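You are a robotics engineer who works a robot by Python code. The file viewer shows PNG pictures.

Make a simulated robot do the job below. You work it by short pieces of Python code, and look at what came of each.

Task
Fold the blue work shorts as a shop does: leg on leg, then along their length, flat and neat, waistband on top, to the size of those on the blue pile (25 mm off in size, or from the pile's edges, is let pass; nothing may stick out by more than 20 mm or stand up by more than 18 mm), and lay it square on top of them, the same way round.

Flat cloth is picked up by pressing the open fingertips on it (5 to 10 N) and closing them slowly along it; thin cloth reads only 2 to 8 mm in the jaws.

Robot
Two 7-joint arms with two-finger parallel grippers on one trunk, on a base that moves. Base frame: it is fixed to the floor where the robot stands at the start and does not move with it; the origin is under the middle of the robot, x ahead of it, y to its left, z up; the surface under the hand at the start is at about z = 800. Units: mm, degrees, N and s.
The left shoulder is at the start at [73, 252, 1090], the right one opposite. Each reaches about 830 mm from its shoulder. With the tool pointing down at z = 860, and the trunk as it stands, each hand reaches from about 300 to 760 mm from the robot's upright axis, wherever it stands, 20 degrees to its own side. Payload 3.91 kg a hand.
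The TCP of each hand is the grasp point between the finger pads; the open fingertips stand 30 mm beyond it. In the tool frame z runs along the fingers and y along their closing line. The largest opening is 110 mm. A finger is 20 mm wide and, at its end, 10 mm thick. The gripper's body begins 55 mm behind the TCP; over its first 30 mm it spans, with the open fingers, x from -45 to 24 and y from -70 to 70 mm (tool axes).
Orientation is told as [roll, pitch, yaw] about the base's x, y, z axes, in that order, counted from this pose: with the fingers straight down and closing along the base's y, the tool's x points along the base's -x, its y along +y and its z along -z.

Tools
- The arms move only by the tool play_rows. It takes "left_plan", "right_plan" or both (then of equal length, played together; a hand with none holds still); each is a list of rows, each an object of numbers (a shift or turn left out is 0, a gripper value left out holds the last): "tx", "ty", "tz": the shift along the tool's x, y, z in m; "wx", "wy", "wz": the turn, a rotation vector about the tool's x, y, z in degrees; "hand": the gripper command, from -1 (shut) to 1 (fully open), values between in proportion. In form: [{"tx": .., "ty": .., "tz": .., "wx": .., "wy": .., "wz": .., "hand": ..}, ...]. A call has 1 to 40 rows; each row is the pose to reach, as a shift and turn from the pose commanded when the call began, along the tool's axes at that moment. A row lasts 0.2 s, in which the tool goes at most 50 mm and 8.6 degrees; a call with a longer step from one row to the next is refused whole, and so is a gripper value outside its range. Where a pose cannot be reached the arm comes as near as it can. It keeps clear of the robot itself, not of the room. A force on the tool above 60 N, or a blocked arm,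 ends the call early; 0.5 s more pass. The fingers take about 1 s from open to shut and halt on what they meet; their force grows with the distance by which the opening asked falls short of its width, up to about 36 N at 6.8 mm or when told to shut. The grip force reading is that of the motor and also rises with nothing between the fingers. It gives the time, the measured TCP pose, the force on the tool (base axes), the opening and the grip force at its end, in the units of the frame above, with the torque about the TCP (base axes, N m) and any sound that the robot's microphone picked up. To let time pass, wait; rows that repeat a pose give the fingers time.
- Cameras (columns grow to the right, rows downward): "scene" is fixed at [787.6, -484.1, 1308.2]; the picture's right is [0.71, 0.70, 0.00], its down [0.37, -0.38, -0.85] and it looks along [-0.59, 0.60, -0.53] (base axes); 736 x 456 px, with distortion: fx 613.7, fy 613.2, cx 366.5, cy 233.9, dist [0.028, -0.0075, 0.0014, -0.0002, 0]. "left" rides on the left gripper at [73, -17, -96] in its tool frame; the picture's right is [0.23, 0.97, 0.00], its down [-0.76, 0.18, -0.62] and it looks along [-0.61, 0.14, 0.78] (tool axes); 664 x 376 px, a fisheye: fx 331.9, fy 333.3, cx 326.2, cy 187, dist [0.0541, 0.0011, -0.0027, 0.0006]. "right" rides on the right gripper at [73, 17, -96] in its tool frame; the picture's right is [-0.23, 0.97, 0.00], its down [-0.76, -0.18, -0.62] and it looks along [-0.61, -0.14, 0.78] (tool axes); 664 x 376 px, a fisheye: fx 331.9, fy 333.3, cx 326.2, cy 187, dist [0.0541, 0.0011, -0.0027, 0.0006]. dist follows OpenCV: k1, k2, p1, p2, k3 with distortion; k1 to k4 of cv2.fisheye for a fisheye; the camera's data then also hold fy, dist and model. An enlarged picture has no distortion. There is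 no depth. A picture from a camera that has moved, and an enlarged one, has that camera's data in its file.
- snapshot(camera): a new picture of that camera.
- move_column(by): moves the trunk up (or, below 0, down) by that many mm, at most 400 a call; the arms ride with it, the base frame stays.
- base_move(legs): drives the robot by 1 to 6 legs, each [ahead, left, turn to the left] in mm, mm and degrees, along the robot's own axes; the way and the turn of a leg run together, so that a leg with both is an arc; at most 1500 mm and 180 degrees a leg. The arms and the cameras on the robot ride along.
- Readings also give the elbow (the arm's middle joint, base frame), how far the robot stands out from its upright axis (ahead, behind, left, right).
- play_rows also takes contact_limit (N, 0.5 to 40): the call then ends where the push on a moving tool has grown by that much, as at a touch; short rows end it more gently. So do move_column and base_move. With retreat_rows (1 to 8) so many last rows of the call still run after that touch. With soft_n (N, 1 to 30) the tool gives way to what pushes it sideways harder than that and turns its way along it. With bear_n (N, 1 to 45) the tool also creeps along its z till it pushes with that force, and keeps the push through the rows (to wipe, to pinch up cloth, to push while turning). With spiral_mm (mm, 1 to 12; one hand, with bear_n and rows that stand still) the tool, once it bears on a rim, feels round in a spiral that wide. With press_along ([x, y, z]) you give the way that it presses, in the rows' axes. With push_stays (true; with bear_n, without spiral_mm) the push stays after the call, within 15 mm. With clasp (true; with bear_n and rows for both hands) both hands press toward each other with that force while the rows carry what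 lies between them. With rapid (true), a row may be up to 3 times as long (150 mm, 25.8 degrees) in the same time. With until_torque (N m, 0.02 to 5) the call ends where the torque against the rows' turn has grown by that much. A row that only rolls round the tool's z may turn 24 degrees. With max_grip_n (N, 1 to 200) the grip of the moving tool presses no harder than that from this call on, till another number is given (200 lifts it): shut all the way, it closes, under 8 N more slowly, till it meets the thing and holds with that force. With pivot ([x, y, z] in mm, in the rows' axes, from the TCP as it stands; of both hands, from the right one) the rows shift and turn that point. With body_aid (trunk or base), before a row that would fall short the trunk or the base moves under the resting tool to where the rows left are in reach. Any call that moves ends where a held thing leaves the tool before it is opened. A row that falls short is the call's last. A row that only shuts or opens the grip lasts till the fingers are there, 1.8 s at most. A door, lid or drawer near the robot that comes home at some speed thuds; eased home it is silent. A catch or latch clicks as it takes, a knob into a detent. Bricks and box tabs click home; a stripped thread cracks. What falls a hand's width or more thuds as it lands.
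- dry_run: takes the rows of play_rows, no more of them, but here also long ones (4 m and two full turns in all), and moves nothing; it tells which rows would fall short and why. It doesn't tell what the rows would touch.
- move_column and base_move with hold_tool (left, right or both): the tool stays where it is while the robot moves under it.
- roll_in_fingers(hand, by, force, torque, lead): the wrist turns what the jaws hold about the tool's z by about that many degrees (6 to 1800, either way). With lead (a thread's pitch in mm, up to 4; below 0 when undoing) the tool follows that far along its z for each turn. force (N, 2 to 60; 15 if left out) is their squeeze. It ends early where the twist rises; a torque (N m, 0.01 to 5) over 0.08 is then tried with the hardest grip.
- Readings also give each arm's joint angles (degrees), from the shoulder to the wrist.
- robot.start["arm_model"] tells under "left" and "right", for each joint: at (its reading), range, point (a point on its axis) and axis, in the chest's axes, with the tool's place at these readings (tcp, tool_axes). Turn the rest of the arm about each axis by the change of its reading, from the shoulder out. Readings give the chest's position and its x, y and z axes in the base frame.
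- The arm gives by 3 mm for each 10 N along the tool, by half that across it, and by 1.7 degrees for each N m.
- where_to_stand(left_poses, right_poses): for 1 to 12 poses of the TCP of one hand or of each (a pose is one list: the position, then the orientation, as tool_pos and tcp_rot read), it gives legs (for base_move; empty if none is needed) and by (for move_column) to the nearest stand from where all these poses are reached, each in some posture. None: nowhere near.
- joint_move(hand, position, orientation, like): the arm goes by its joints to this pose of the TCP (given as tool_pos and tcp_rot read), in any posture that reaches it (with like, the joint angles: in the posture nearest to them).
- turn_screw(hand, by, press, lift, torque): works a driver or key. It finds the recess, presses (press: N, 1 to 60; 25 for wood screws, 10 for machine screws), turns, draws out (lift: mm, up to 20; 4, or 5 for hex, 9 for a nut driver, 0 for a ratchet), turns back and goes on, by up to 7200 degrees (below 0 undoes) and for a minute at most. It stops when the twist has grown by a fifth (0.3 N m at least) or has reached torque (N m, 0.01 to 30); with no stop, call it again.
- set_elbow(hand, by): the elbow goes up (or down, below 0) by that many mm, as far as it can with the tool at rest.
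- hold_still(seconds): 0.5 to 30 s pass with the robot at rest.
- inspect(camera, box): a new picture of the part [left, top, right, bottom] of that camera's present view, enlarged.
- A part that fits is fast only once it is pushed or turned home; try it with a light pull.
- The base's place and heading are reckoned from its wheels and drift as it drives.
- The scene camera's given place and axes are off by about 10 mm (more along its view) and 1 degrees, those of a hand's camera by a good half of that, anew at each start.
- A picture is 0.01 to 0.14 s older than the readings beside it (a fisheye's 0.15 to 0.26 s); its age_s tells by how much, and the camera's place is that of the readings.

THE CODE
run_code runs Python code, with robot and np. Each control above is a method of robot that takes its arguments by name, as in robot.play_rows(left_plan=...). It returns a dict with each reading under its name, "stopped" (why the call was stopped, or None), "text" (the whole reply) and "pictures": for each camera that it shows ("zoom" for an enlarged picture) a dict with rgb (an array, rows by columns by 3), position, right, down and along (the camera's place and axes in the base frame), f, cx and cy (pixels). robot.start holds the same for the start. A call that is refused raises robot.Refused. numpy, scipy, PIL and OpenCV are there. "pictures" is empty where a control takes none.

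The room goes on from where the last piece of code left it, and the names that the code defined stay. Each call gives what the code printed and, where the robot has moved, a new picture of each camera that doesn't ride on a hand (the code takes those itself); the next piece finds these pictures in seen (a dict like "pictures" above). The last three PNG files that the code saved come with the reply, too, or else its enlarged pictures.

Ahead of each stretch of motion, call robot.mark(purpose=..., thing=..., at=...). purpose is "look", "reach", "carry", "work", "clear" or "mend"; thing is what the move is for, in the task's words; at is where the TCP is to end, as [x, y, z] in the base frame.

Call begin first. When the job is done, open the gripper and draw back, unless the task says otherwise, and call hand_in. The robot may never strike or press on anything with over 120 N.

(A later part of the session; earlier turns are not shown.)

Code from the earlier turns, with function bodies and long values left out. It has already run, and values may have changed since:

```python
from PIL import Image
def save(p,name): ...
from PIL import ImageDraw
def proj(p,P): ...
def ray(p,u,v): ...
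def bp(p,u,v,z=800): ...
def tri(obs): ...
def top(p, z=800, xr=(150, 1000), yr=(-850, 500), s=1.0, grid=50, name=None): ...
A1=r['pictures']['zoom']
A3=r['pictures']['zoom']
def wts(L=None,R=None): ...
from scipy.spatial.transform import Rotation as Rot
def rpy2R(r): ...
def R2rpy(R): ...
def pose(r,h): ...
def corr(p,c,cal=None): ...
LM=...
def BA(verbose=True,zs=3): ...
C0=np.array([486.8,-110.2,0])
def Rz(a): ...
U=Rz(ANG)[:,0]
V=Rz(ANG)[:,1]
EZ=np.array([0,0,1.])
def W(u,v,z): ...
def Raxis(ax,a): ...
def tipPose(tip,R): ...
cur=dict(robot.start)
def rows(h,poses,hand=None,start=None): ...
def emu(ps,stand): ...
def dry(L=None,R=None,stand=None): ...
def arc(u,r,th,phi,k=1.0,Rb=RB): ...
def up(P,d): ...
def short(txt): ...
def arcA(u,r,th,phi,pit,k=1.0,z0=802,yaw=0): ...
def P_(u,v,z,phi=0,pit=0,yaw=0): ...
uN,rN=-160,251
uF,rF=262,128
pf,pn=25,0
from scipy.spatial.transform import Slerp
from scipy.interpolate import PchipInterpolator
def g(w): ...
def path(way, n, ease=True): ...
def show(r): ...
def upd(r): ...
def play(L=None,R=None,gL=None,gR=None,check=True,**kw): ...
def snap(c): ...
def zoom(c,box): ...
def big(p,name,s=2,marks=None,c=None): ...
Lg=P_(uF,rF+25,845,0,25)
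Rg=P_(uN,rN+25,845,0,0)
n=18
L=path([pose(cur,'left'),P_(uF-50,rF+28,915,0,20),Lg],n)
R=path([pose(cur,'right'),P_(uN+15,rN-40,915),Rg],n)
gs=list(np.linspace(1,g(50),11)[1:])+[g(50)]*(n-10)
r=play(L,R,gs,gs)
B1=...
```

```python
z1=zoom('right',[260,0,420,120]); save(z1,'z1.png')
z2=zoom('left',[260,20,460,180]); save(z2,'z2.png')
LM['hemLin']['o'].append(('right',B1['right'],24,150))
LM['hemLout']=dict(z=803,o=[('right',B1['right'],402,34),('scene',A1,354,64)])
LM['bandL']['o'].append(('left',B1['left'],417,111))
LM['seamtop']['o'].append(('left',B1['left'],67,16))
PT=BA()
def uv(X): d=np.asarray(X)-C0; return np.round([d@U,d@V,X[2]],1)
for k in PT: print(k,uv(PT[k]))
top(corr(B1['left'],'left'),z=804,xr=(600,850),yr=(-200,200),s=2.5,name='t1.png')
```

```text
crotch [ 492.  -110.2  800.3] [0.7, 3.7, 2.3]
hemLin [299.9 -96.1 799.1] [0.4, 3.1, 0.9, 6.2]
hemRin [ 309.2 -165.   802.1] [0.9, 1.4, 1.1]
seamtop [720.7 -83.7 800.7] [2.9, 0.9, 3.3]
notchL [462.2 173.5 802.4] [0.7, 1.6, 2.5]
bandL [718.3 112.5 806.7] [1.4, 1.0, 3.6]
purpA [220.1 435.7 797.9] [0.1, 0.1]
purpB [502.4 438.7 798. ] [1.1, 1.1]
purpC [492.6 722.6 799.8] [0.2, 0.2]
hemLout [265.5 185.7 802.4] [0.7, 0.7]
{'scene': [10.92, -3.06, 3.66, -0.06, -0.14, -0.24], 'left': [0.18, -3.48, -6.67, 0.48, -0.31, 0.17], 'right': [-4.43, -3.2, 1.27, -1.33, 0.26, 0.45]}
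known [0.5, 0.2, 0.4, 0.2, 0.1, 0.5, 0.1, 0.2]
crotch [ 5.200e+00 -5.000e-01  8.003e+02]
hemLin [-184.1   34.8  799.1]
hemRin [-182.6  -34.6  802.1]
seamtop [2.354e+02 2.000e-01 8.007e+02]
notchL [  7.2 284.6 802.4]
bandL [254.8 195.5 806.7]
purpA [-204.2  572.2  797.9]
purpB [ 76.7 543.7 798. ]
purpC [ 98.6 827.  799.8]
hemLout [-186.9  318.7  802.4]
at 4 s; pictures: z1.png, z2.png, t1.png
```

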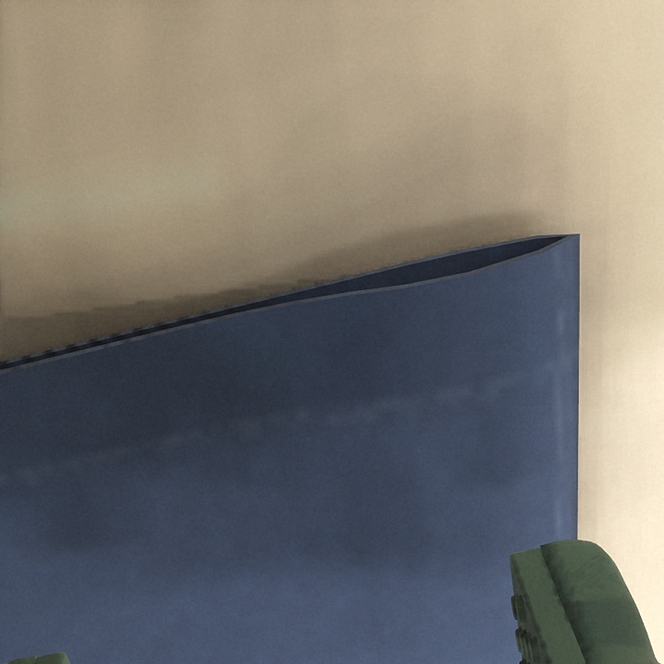

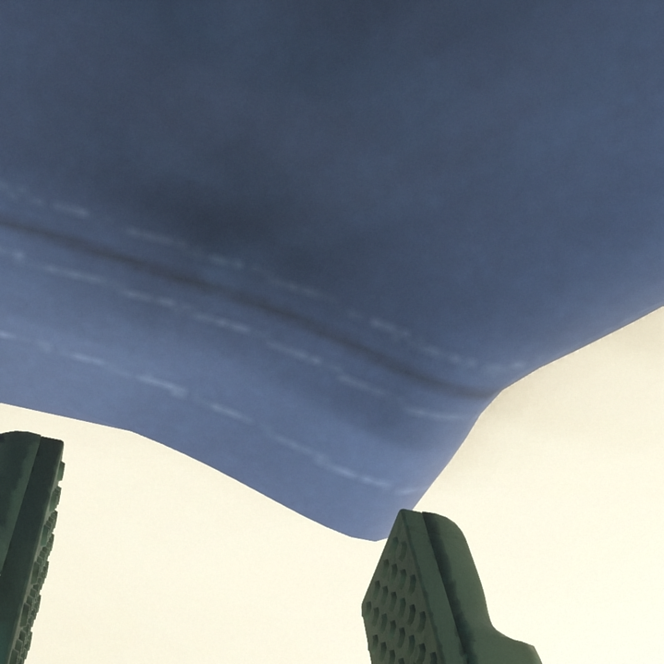

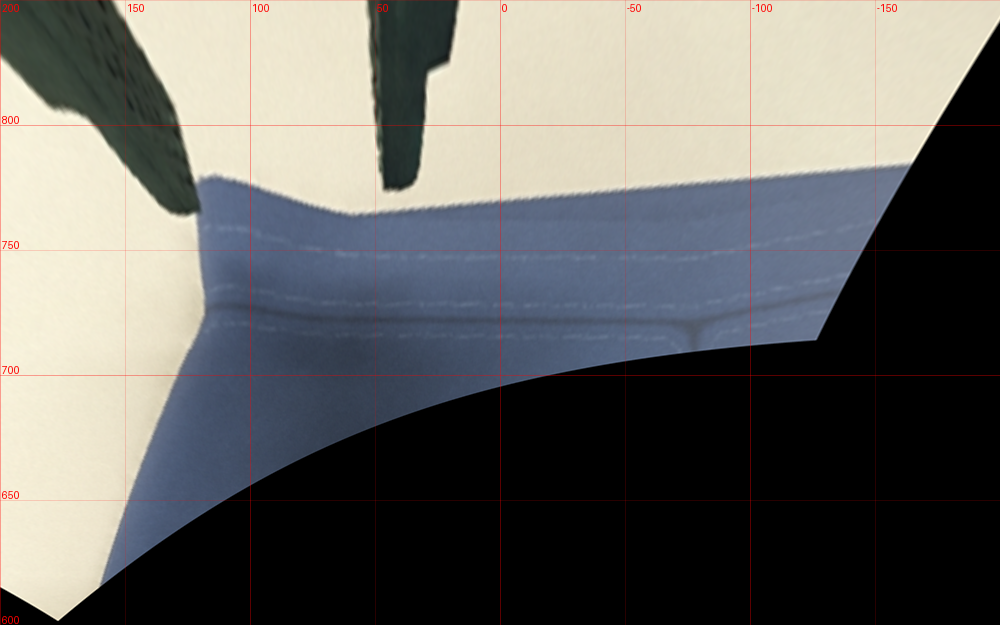

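```python
uF,rF=270,136; uN,rN=-159,254
print(pose(cur,'left')[1].T@-EZ)
L=path([pose(cur,'left'),P_(uF-2,rF+25,818,0,25)],4); R=path([pose(cur,'right'),P_(uN+2,rN+25,814)],4)
r=play(L,R)
pa=[float(np.sin(np.radians(12.5))),0,float(np.cos(np.radians(12.5)))]
r=upd(robot.play_rows(left_plan=[{}]*6,right_plan=[{}]*6,bear_n=8,press_along=pa)); show(r)
def tip(h): p,R=pose(cur,h); return p+30*R[:,2]
print(uv(tip('left')),uv(tip('right')))
B2={c:snap(c) for c in ['left','right','scene']}
big(B2['left'],'l.png'); big(B2['right'],'r.png')
```

```text
[0.41945208 0.00158437 0.9077761 ]
stopped None
time 5.7
robot x, y, heading [2.6, -0.7, -0.2]
left_tool_pos [723.3, 78.3, 845.6]
left_tcp_rot [0.1, -25.2, 6.3]
left_contact_force [0.5, -0.5, 0.1]
left_gripper_width 50.0
left_grip_force 0.1
left_joint angles [118.7, 6.2, -103.0, 51.1, 75.4, -63.9, 57.8]
right_tool_pos [300.3, 150.0, 845.0]
right_tcp_rot [-0.3, -0.1, 6.2]
right_contact_force [0.0, -0.1, 0.0]
right_gripper_width 50.0
right_grip_force 0.1
right_joint angles [119.8, -14.3, -99.1, 97.9, -91.8, 81.5, -73.9]
stopped None
time 7.2
robot x, y, heading [2.6, -0.7, -0.2]
left_tool_pos [725.8, 78.1, 833.9]
left_tcp_rot [0.4, -25.4, 6.2]
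left_contact_force [-1.6, 0.3, 7.0]
left_gripper_width 50.0
left_grip_force 0.5
left_joint angles [117.3, 5.1, -102.9, 48.6, 74.8, -62.9, 56.8]
right_tool_pos [297.1, 149.8, 832.2]
right_tcp_rot [0.0, -0.3, 6.1]
right_contact_force [2.6, -0.3, 9.6]
right_gripper_width 49.9
right_grip_force 0.1
right_joint angles [118.7, -14.4, -100.5, 98.1, -93.4, 80.3, -73.2]
[271.4 160.6 806.8] [-159.4  279.5  802.2]
at 7 s; pictures: scene, l.png, r.png
```

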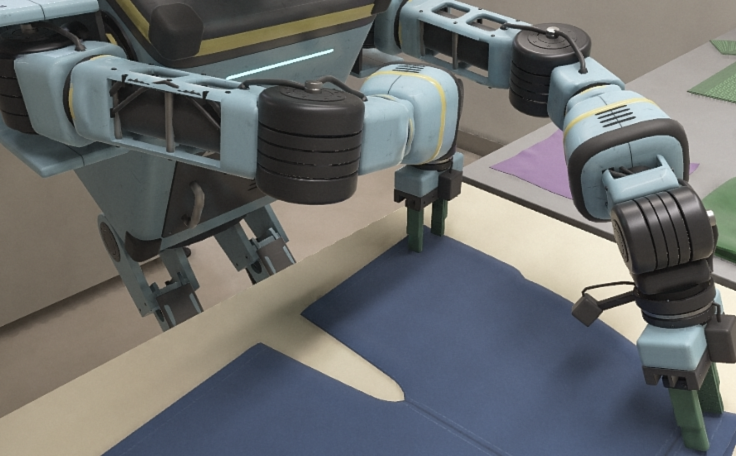

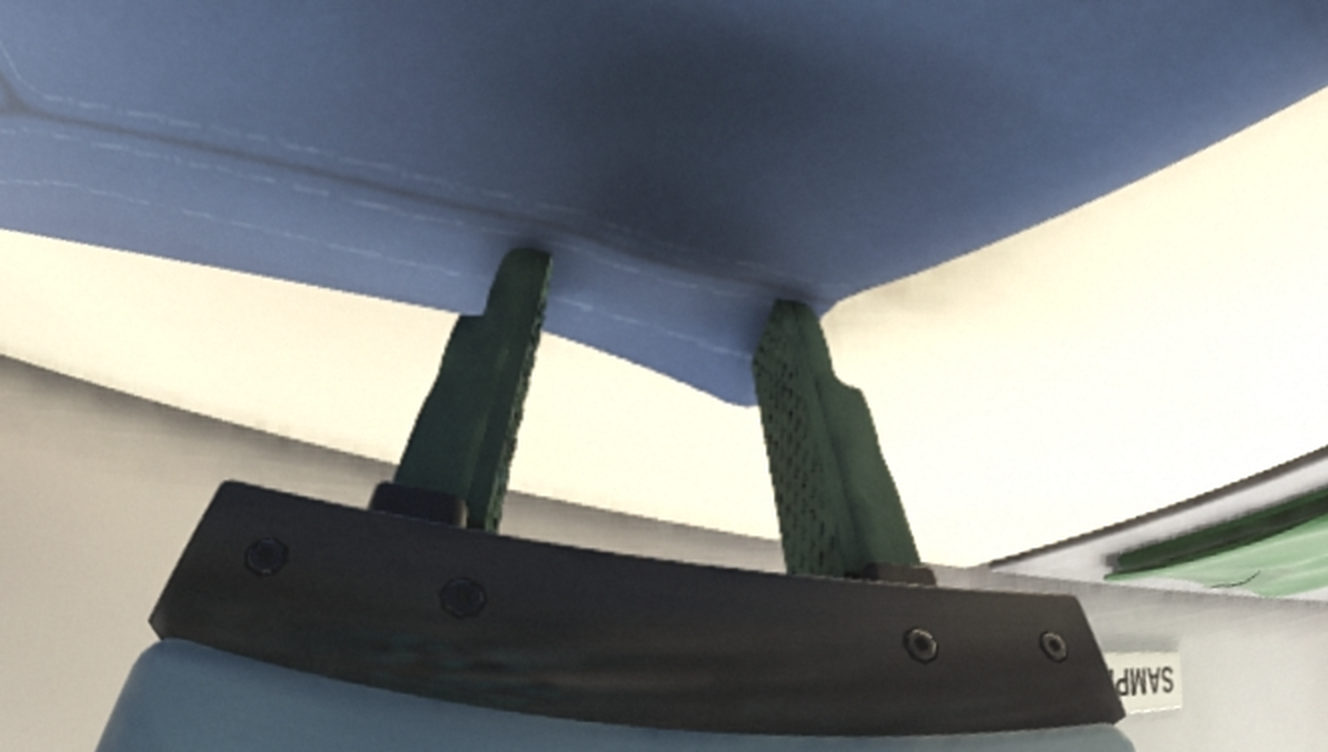

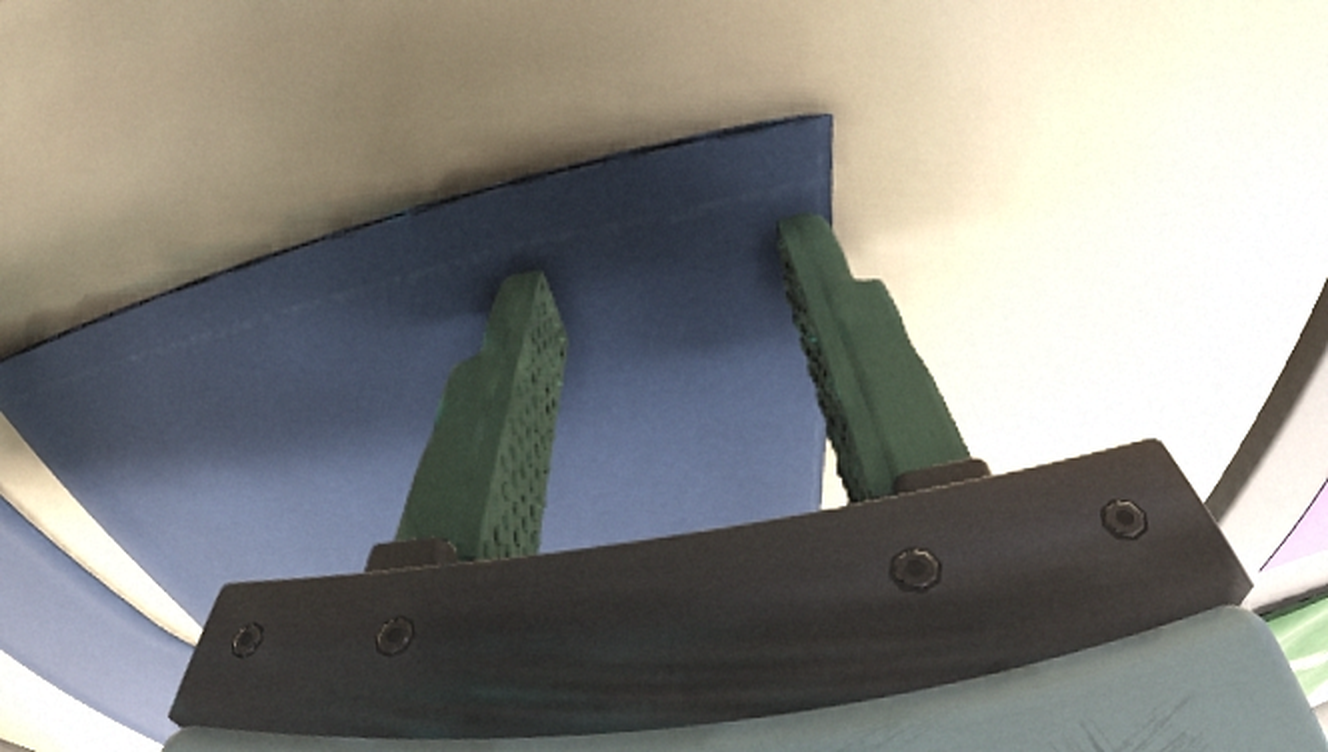

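```python
robot.mark(purpose='work',thing="blue work shorts: pinch up the left leg's corners",at=(pose(cur,'right')[0]-22*V).tolist())
ws=[45,40,35,30,25,20,15,10,5,0,0,0]
pl=[dict(ty=-(50-max(w,6))/2000,hand=g(w)) for w in ws]
r=upd(robot.play_rows(left_plan=pl,right_plan=pl,bear_n=8,press_along=pa)); show(r)
print(uv(tip('left')),uv(tip('right')))
B3={c:snap(c) for c in ['left','right','scene']}
big(B3['left'],'l.png'); big(B3['right'],'r.png')
```

```text
stopped None
time 14.7
robot x, y, heading [2.6, -0.7, -0.2]
left_tool_pos [728.2, 57.4, 834.1]
left_tcp_rot [0.4, -25.3, 6.2]
left_contact_force [-2.6, 2.1, 7.6]
left_gripper_width 6.1
left_grip_force 8.7
left_joint angles [116.5, 1.0, -101.8, 43.3, 74.8, -63.4, 55.4]
right_tool_pos [299.2, 128.3, 832.2]
right_tcp_rot [0.0, -0.5, 6.5]
right_contact_force [0.3, 0.9, 6.4]
right_gripper_width 9.5
right_grip_force 35.3
right_joint angles [119.2, -10.9, -100.8, 102.6, -94.0, 80.1, -72.5]
[271.4 139.8 807. ] [-159.6  257.9  802.2]
at 15 s; pictures: scene, l.png, r.png
```

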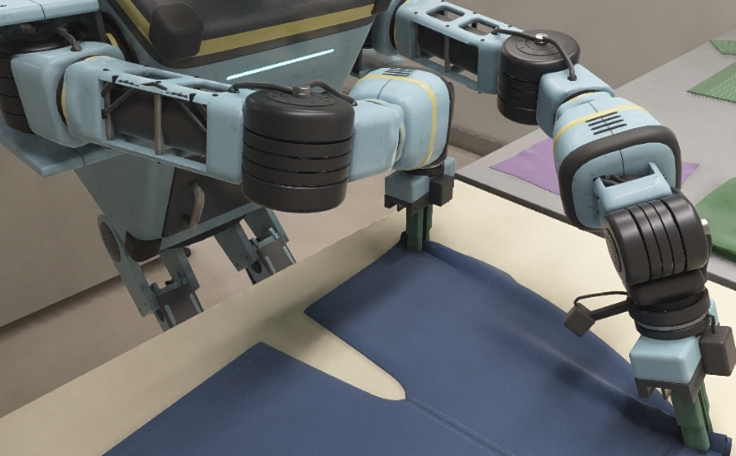

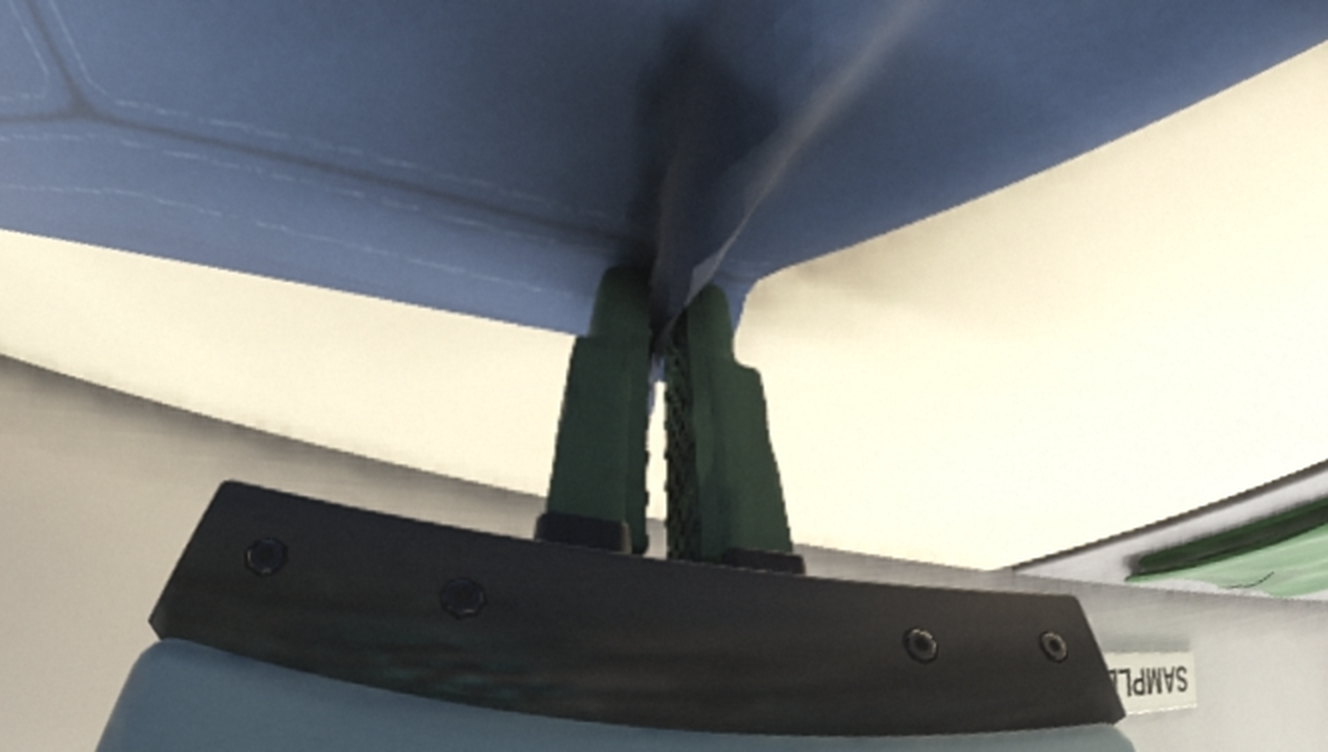

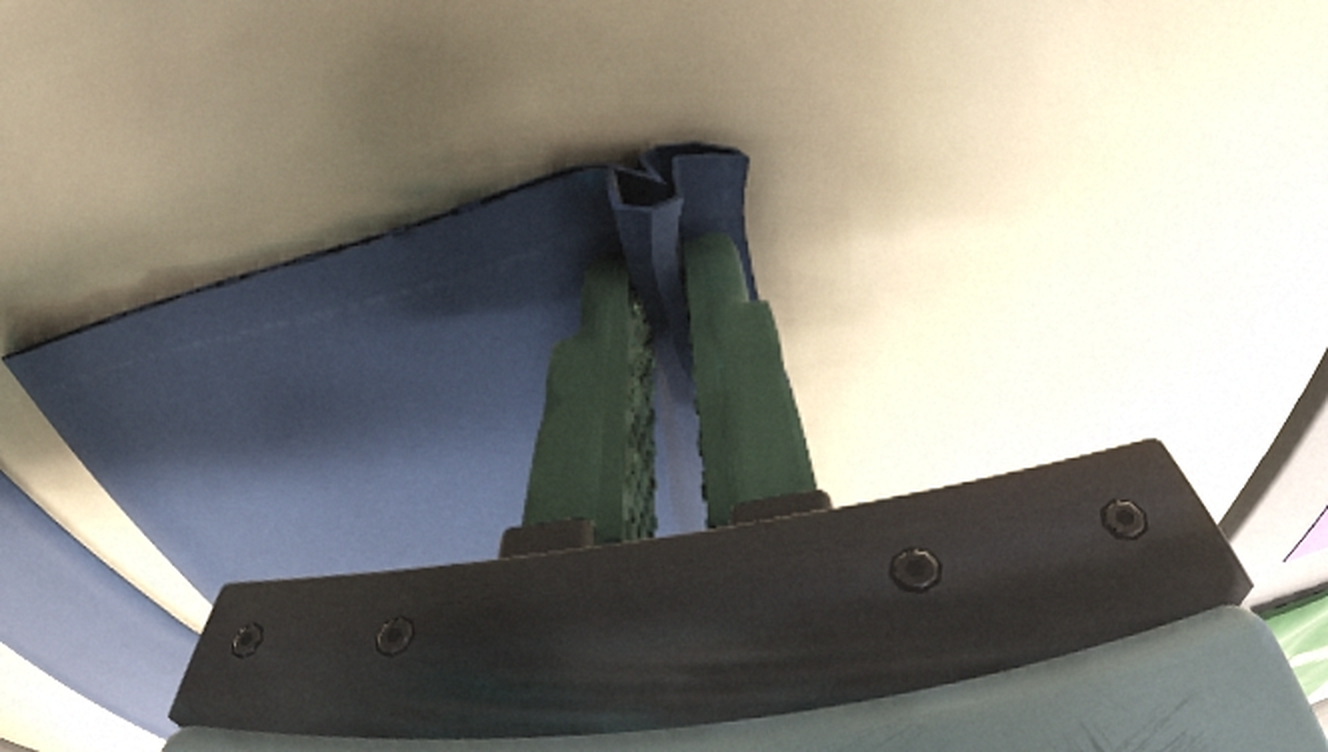

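```python
q=robot.snapshot(camera='left'); print(q['text'])
save(zoom('left',[270,60,410,220]),'z1.png'); save(zoom('scene',[600,350,736,456]),'z2.png'); save(zoom('right',[280,50,400,190]),'z3.png')
```

```text
taken
at 15 s; pictures: z1.png, z2.png, z3.png
```

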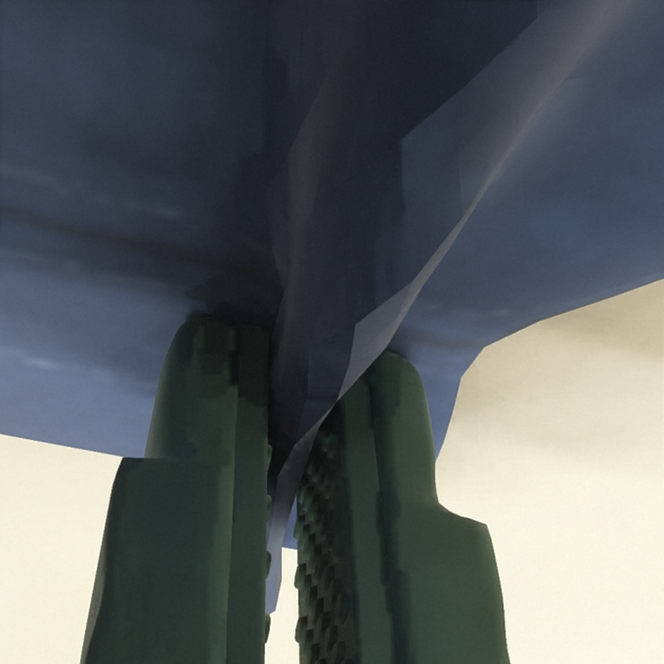

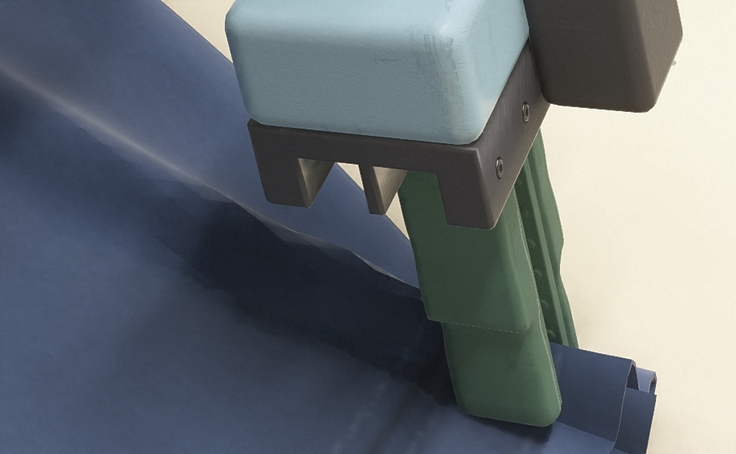

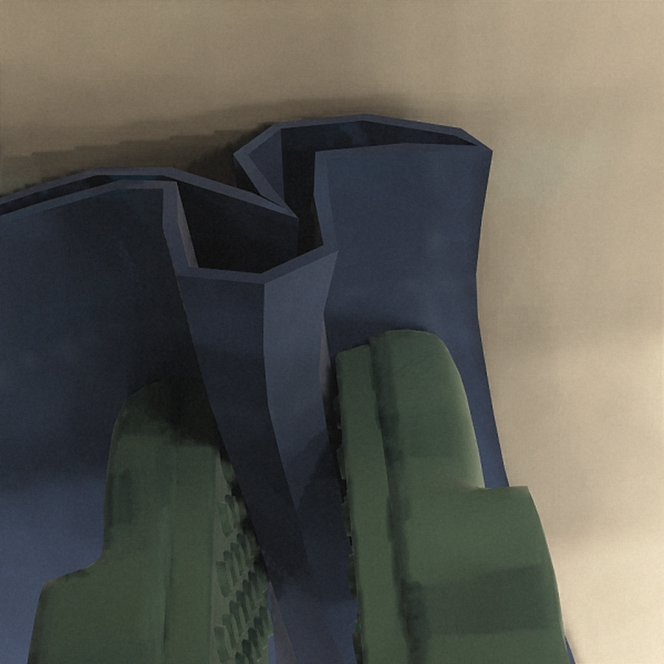

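```python
def ell(u,r,th,phi,pit,k,z0,v0=1.5,sq=0.05):
    t=np.radians(th); rr=r*(1-sq*np.sin(2*t)**2)
    return P_(u,v0+rr*np.cos(t),z0+k*rr*np.sin(t),phi,pit)
rN,rF=256,138
def farP(th,phi=0): 
    s=min(th/60,1); return ell(271.4-3*min(th/25,1),rF,th,phi,25+10*s,0.97,807)
def nearP(th,phi=0):
    s=np.sin(np.radians(th)); return ell(-159.6+3*min(th/25,1),rN,th,phi,-20*s,0.97,803)
for a,b in [(60,60),(65,75),(70,80),(70,90),(75,90)]:
    print(a,b,short(dry([farP(a*s) for s in (.25,.5,.75,1)],[nearP(b*s) for s in (.25,.5,.75,1)])))
robot.mark(purpose='work',thing='blue work shorts: fold left leg onto right leg',at=nearP(180)[0].tolist())
tt=[2,5,9,14,19,23,25]
r=play([farP(t) for t in tt],[nearP(t) for t in tt],-1,-1)
B4={c:snap(c) for c in ['left','right','scene']}
big(B4['left'],'l.png',1.5); big(B4['right'],'r.png',1.5)
```

```text
60 60 {}
65 75 {}
70 80 {}
70 90 {}
75 90 {'l': ('4', "e robot's body")}
stopped None
time 16.6
robot x, y, heading [2.6, -0.7, -0.2]
left_tool_pos [725.8, 39.4, 883.6]
left_tcp_rot [-0.4, -28.8, 6.5]
left_contact_force [-1.0, 0.0, -0.5]
left_gripper_width 6.1
left_grip_force 9.3
left_joint angles [120.9, 2.1, -100.4, 50.0, 72.1, -66.2, 60.7]
right_tool_pos [310.8, 97.0, 932.0]
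right_tcp_rot [0.1, 8.6, 6.4]
right_contact_force [1.3, -0.1, -0.4]
right_gripper_width 4.0
right_grip_force 15.0
right_joint angles [124.3, -3.4, -88.0, 103.9, -77.5, 89.1, -79.0]
at 17 s; pictures: scene, l.png, r.png
```

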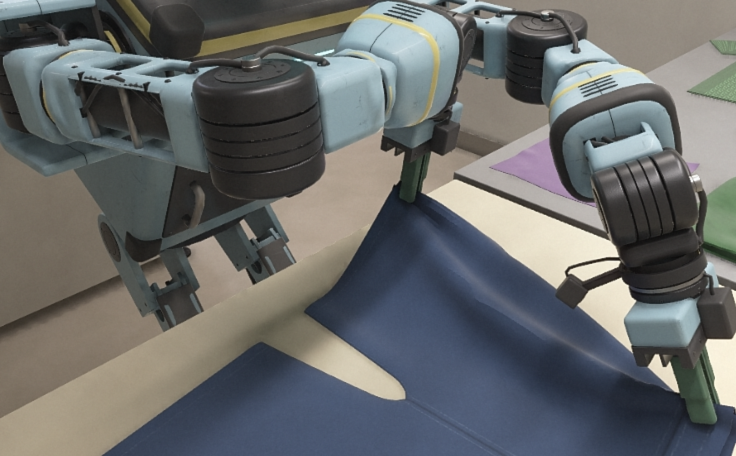

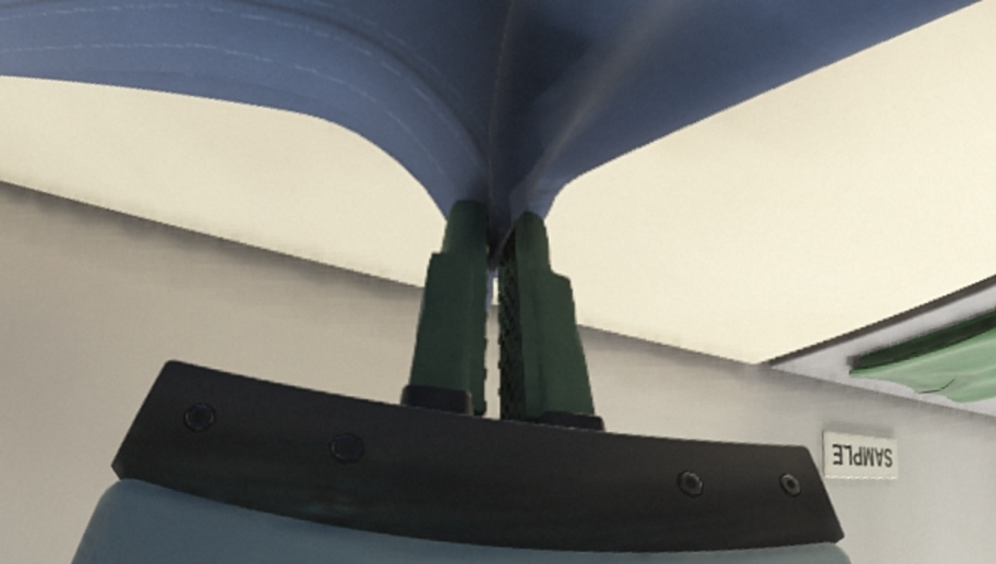

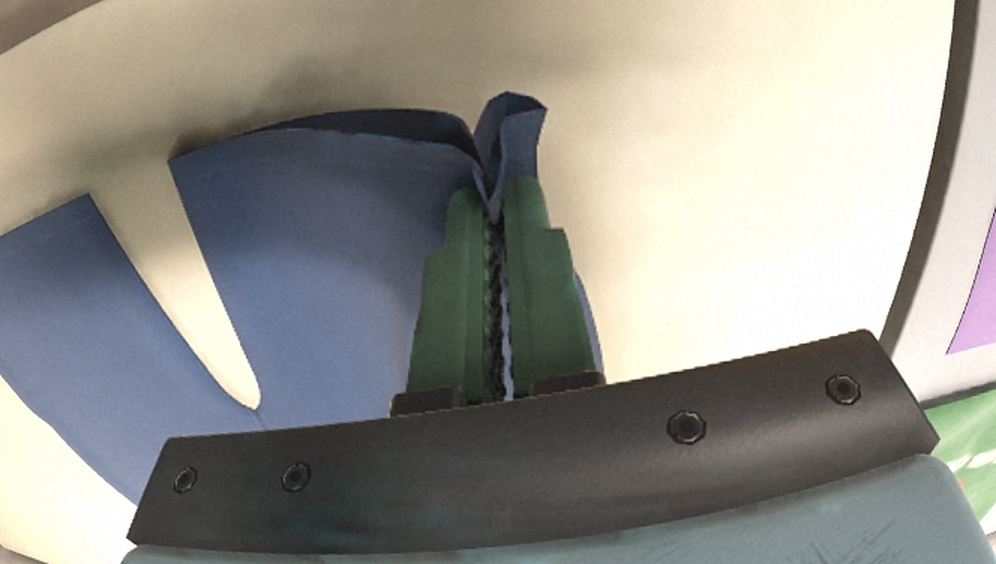

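```python
save(zoom('right',[270,40,400,190]),'z1.png'); save(zoom('scene',[340,140,480,240]),'z2.png')
```

```text
at 17 s; pictures: z1.png, z2.png
```

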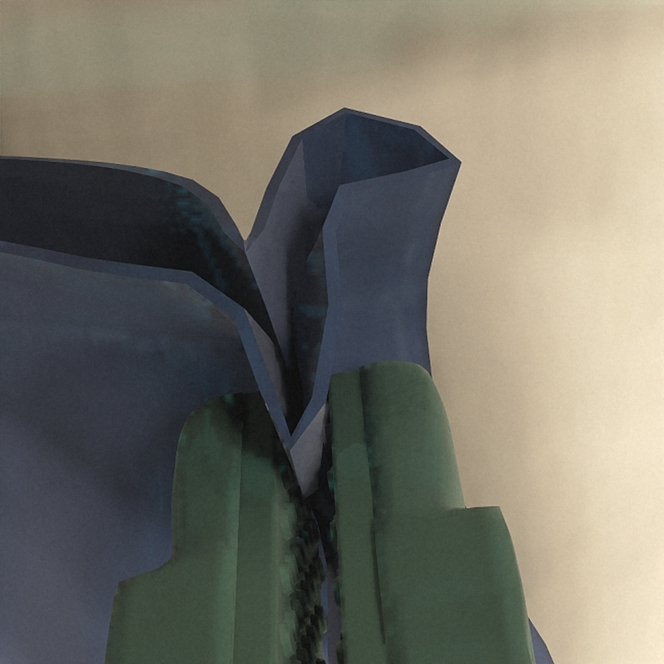

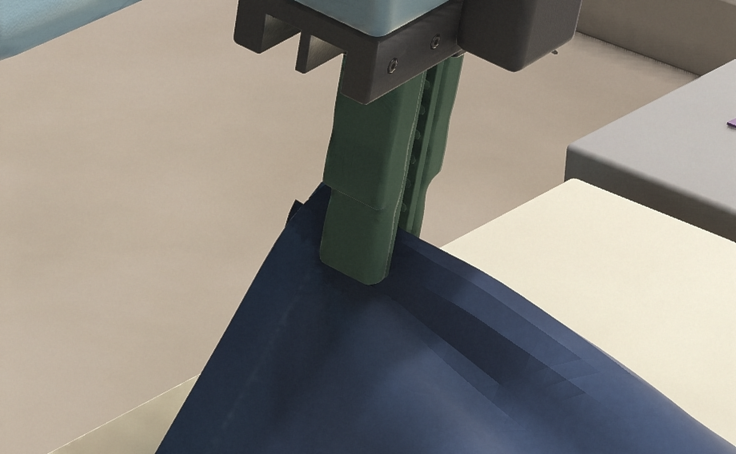

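```python
def farP(th,phi=0): 
    s=min(th/60,1); return ell(268.4-2*min((th-25)/30,1),rF,th,phi,25+10*s,0.97,807)
def nearP(th,phi=0):
    s=np.sin(np.radians(th)); return ell(-156.6+3*min((th-25)/30,1),rN,th,phi,-20*s,0.98,803)
ss=np.array([.05,.13,.24,.36,.48,.6,.72,.83,.92,.98,1])
r=play([farP(25+44*s) for s in ss],[nearP(25+63*s) for s in ss],-1,-1)
B5={c:snap(c) for c in ['left','right','scene']}
big(B5['left'],'l.png',1.5); big(B5['right'],'r.png',1.5)
for S2 in [(30,-240,0),(50,-230,0),(50,-250,0),(60,-240,0),(40,-220,-4),(40,-240,-4)]:
    L=[farP(69+111*s,20*s) for s in (0,.25,.5,.75,1)]+[P_(266,-rF-30,860,20,35)]
    R=[nearP(88+92*s,35*s) for s in (0,.25,.5,.75,1)]+[P_(-154,-rN-50,860,35,0)]
    print('    ',S2,short(dry(L,R,S2)))
```

```text
stopped None
time 19.5
robot x, y, heading [2.6, -0.7, -0.2]
left_tool_pos [728.4, -32.4, 953.9]
left_tcp_rot [0.0, -34.9, 6.5]
left_contact_force [-1.6, -0.2, -0.1]
left_gripper_width 6.1
left_grip_force 9.2
left_joint angles [126.1, -10.0, -100.0, 39.0, 71.9, -68.5, 61.3]
right_tool_pos [343.8, -114.9, 1082.2]
right_tcp_rot [-0.2, 20.0, 6.5]
right_contact_force [2.3, 0.3, -1.0]
right_gripper_width 4.0
right_grip_force 15.0
right_joint angles [140.0, 32.0, -81.5, 113.1, -46.9, 103.9, -97.8]
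     (30, -240, 0) {'l': ('5, 6', "e robot's body")}
     (50, -230, 0) {'l': ('6', "e robot's body")}
     (50, -250, 0) {}
     (60, -240, 0) {}
     (40, -220, -4) {}
     (40, -240, -4) {'r': ('1', "e robot's body")}
at 21 s; pictures: scene, l.png, r.png
```

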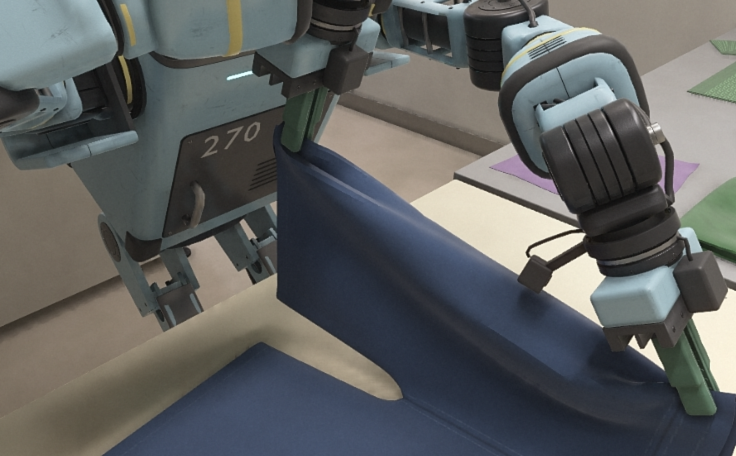

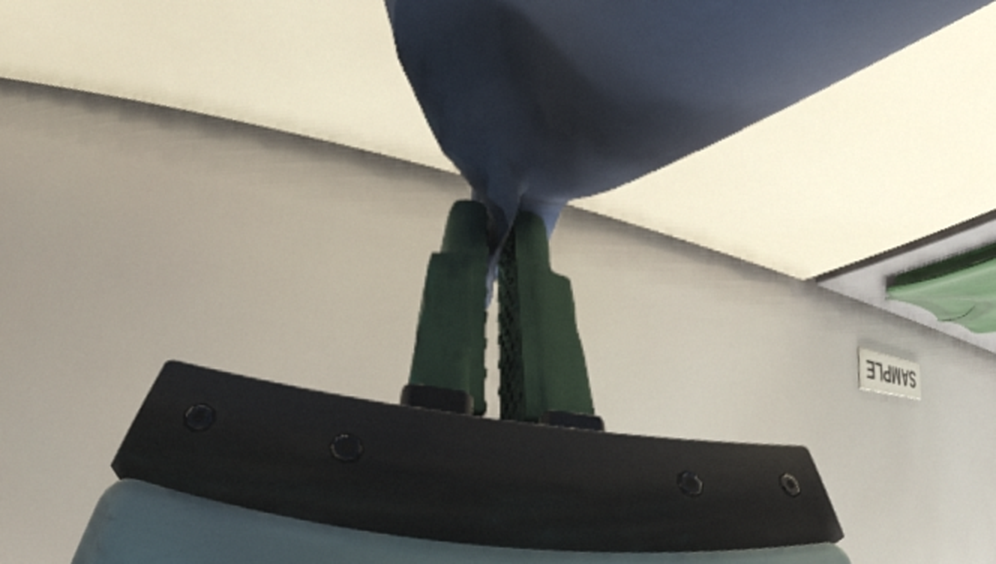

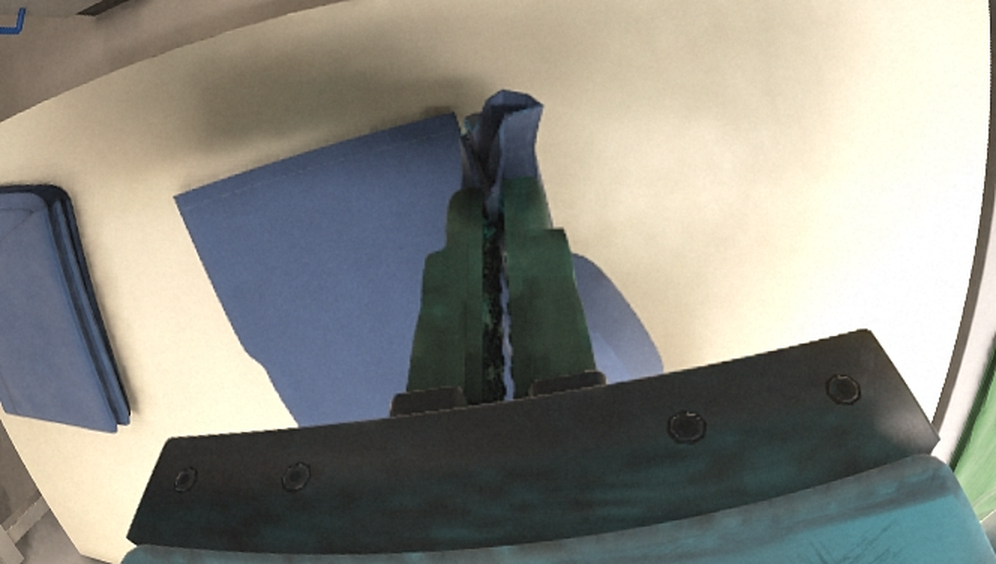

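```python
Z5=zoom('right',[0,20,200,376]); save(Z5,'z1.png')
Z6=zoom('right',[0,100,130,310]); save(Z6,'z2.png')
Z7=zoom('right',[80,40,330,290])
for s in (.25,.5,.75,1):
    print(short(dry([pose(cur,'left')],[pose(cur,'right')],(2.6+50*s,-0.7-243*s,-0.2))))
robot.mark(purpose='work',thing='blue work shorts: step sideways to finish the leg-on-leg fold',at=pose(cur,'right')[0].tolist())
r=upd(robot.base_move(legs=[[51,-243,0]],hold_tool='both')); show(r)
B6={c:snap(c) for c in ['left','right','scene']}
big(B6['right'],'r.png',1.5)
```

```text
{}
{}
{}
{}
stopped None
time 26.1
robot x, y, heading [49.1, -240.2, -0.3]
left_tool_pos [730.2, -31.3, 954.2]
left_tcp_rot [0.1, -35.3, 6.4]
left_contact_force [-1.8, -0.3, -0.2]
left_gripper_width 6.1
left_grip_force 9.5
left_joint angles [131.0, 35.1, -103.3, 88.7, 66.5, -66.8, 67.2]
right_tool_pos [344.8, -111.6, 1081.6]
right_tcp_rot [-0.3, 20.2, 6.3]
right_contact_force [2.3, 0.6, -1.2]
right_gripper_width 3.4
right_grip_force 36.2
right_joint angles [142.6, -9.3, -82.2, 85.6, -47.9, 95.0, -87.3]
at 27 s; pictures: scene, z1.png, z2.png, r.png
```

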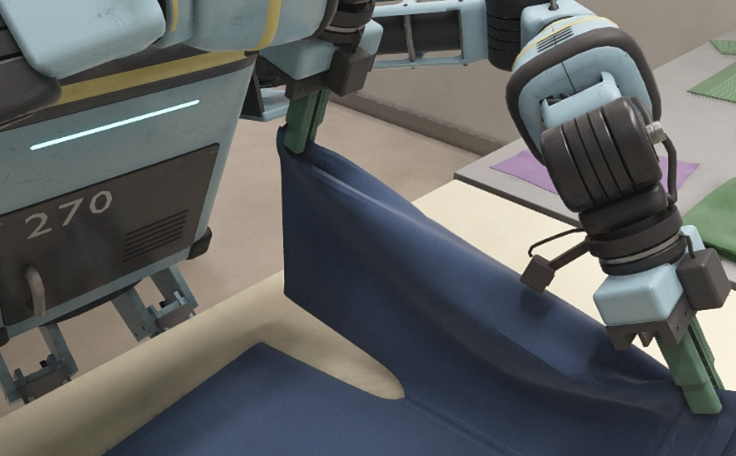

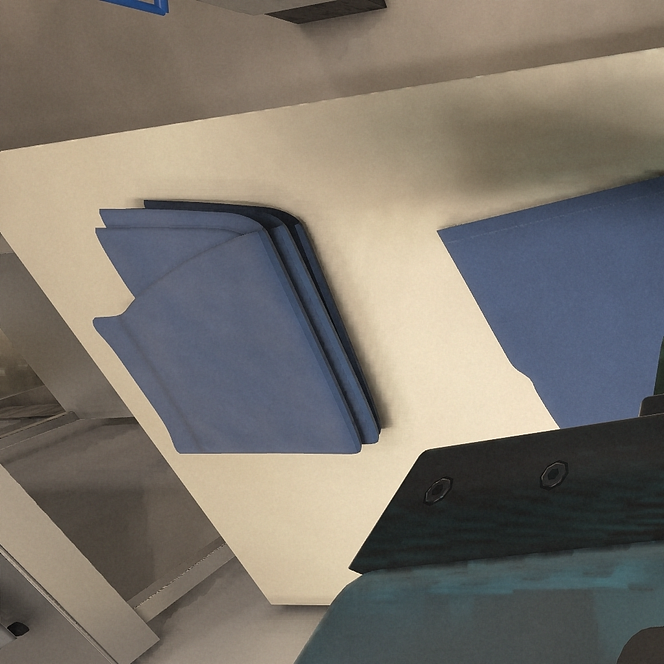

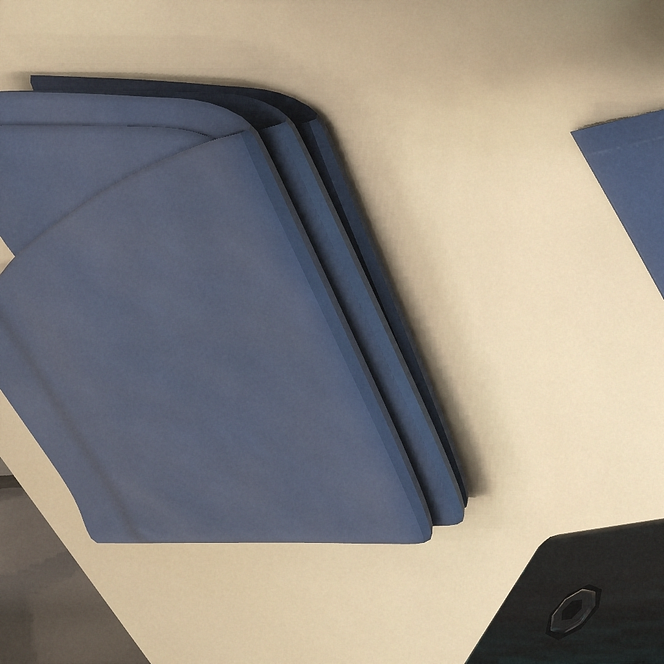

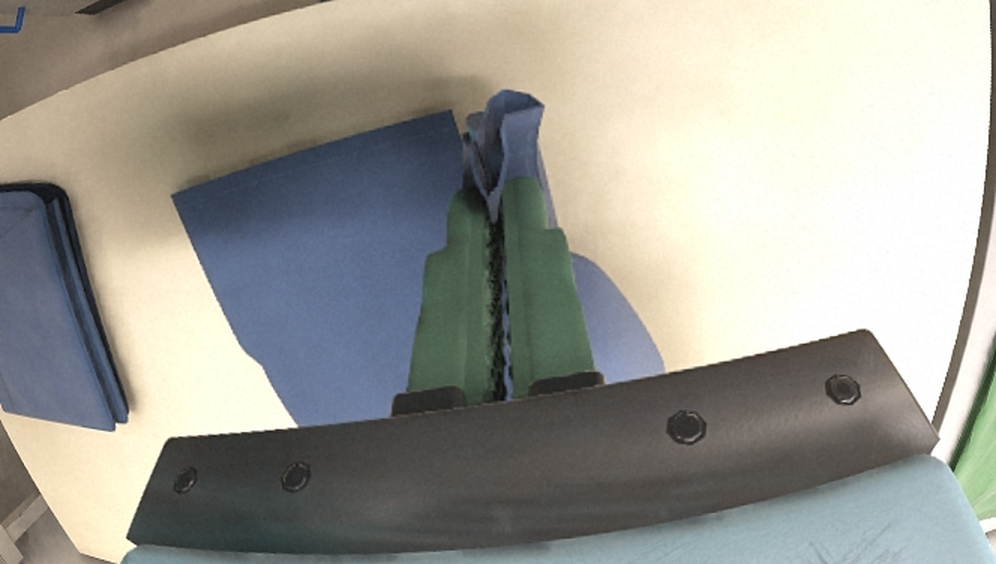

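```python
for nm,p,pp in [('B5',B5['right'],[(175,197),(456,112)]),('B6',B6['right'],[(172,194),(452,110)])]:
    print(nm,[uv(bp(corr(p,'right'),a/1.5-.17,b/1.5-.17,802)) for a,b in pp])
print(uv(bp(corr(A3,'right'),54,227,802)),uv(bp(corr(A3,'right'),364,88,802)))
def farE(s): return farP(69+(150-69)*s, 14*s)
def nearE(s): return nearP(88+(155-88)*s, 26*s)
ss=np.array([.03,.09,.17,.26,.35,.44,.53,.62,.71,.8,.88,.94,.98,1])
robot.mark(purpose='work',thing='blue work shorts: fold left leg onto right leg',at=nearP(180,35)[0].tolist())
r=play([farE(s) for s in ss],[nearE(s) for s in ss],-1,-1)
B7={c:snap(c) for c in ['left','right','scene']}
big(B7['left'],'l.png',2); big(B7['right'],'r.png',2)
```

```text
B5 [array([-184.1, -311.5,  802. ]), array([-185.6,  -31. ,  802. ])]
B6 [array([-188. , -310.5,  802. ]), array([-187.6,  -30.7,  802. ])]
[-184.  -316.6  802. ] [-183.6  -34.3  802. ]
stopped None
time 30.3
robot x, y, heading [49.2, -240.3, -0.3]
left_tool_pos [747.8, -201.5, 895.0]
left_tcp_rot [16.7, -33.9, -3.4]
left_contact_force [-0.6, -0.1, -0.3]
left_gripper_width 6.1
left_grip_force 8.8
left_joint angles [124.0, 1.2, -106.6, 60.7, 63.3, -75.7, 68.7]
right_tool_pos [365.0, -362.6, 932.6]
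right_tcp_rot [26.2, 7.6, 10.3]
right_contact_force [0.8, 1.1, -1.2]
right_gripper_width 3.4
right_grip_force 35.6
right_joint angles [116.0, 53.7, -83.5, 138.5, -75.0, 70.7, -106.0]
at 31 s; pictures: scene, l.png, r.png
```

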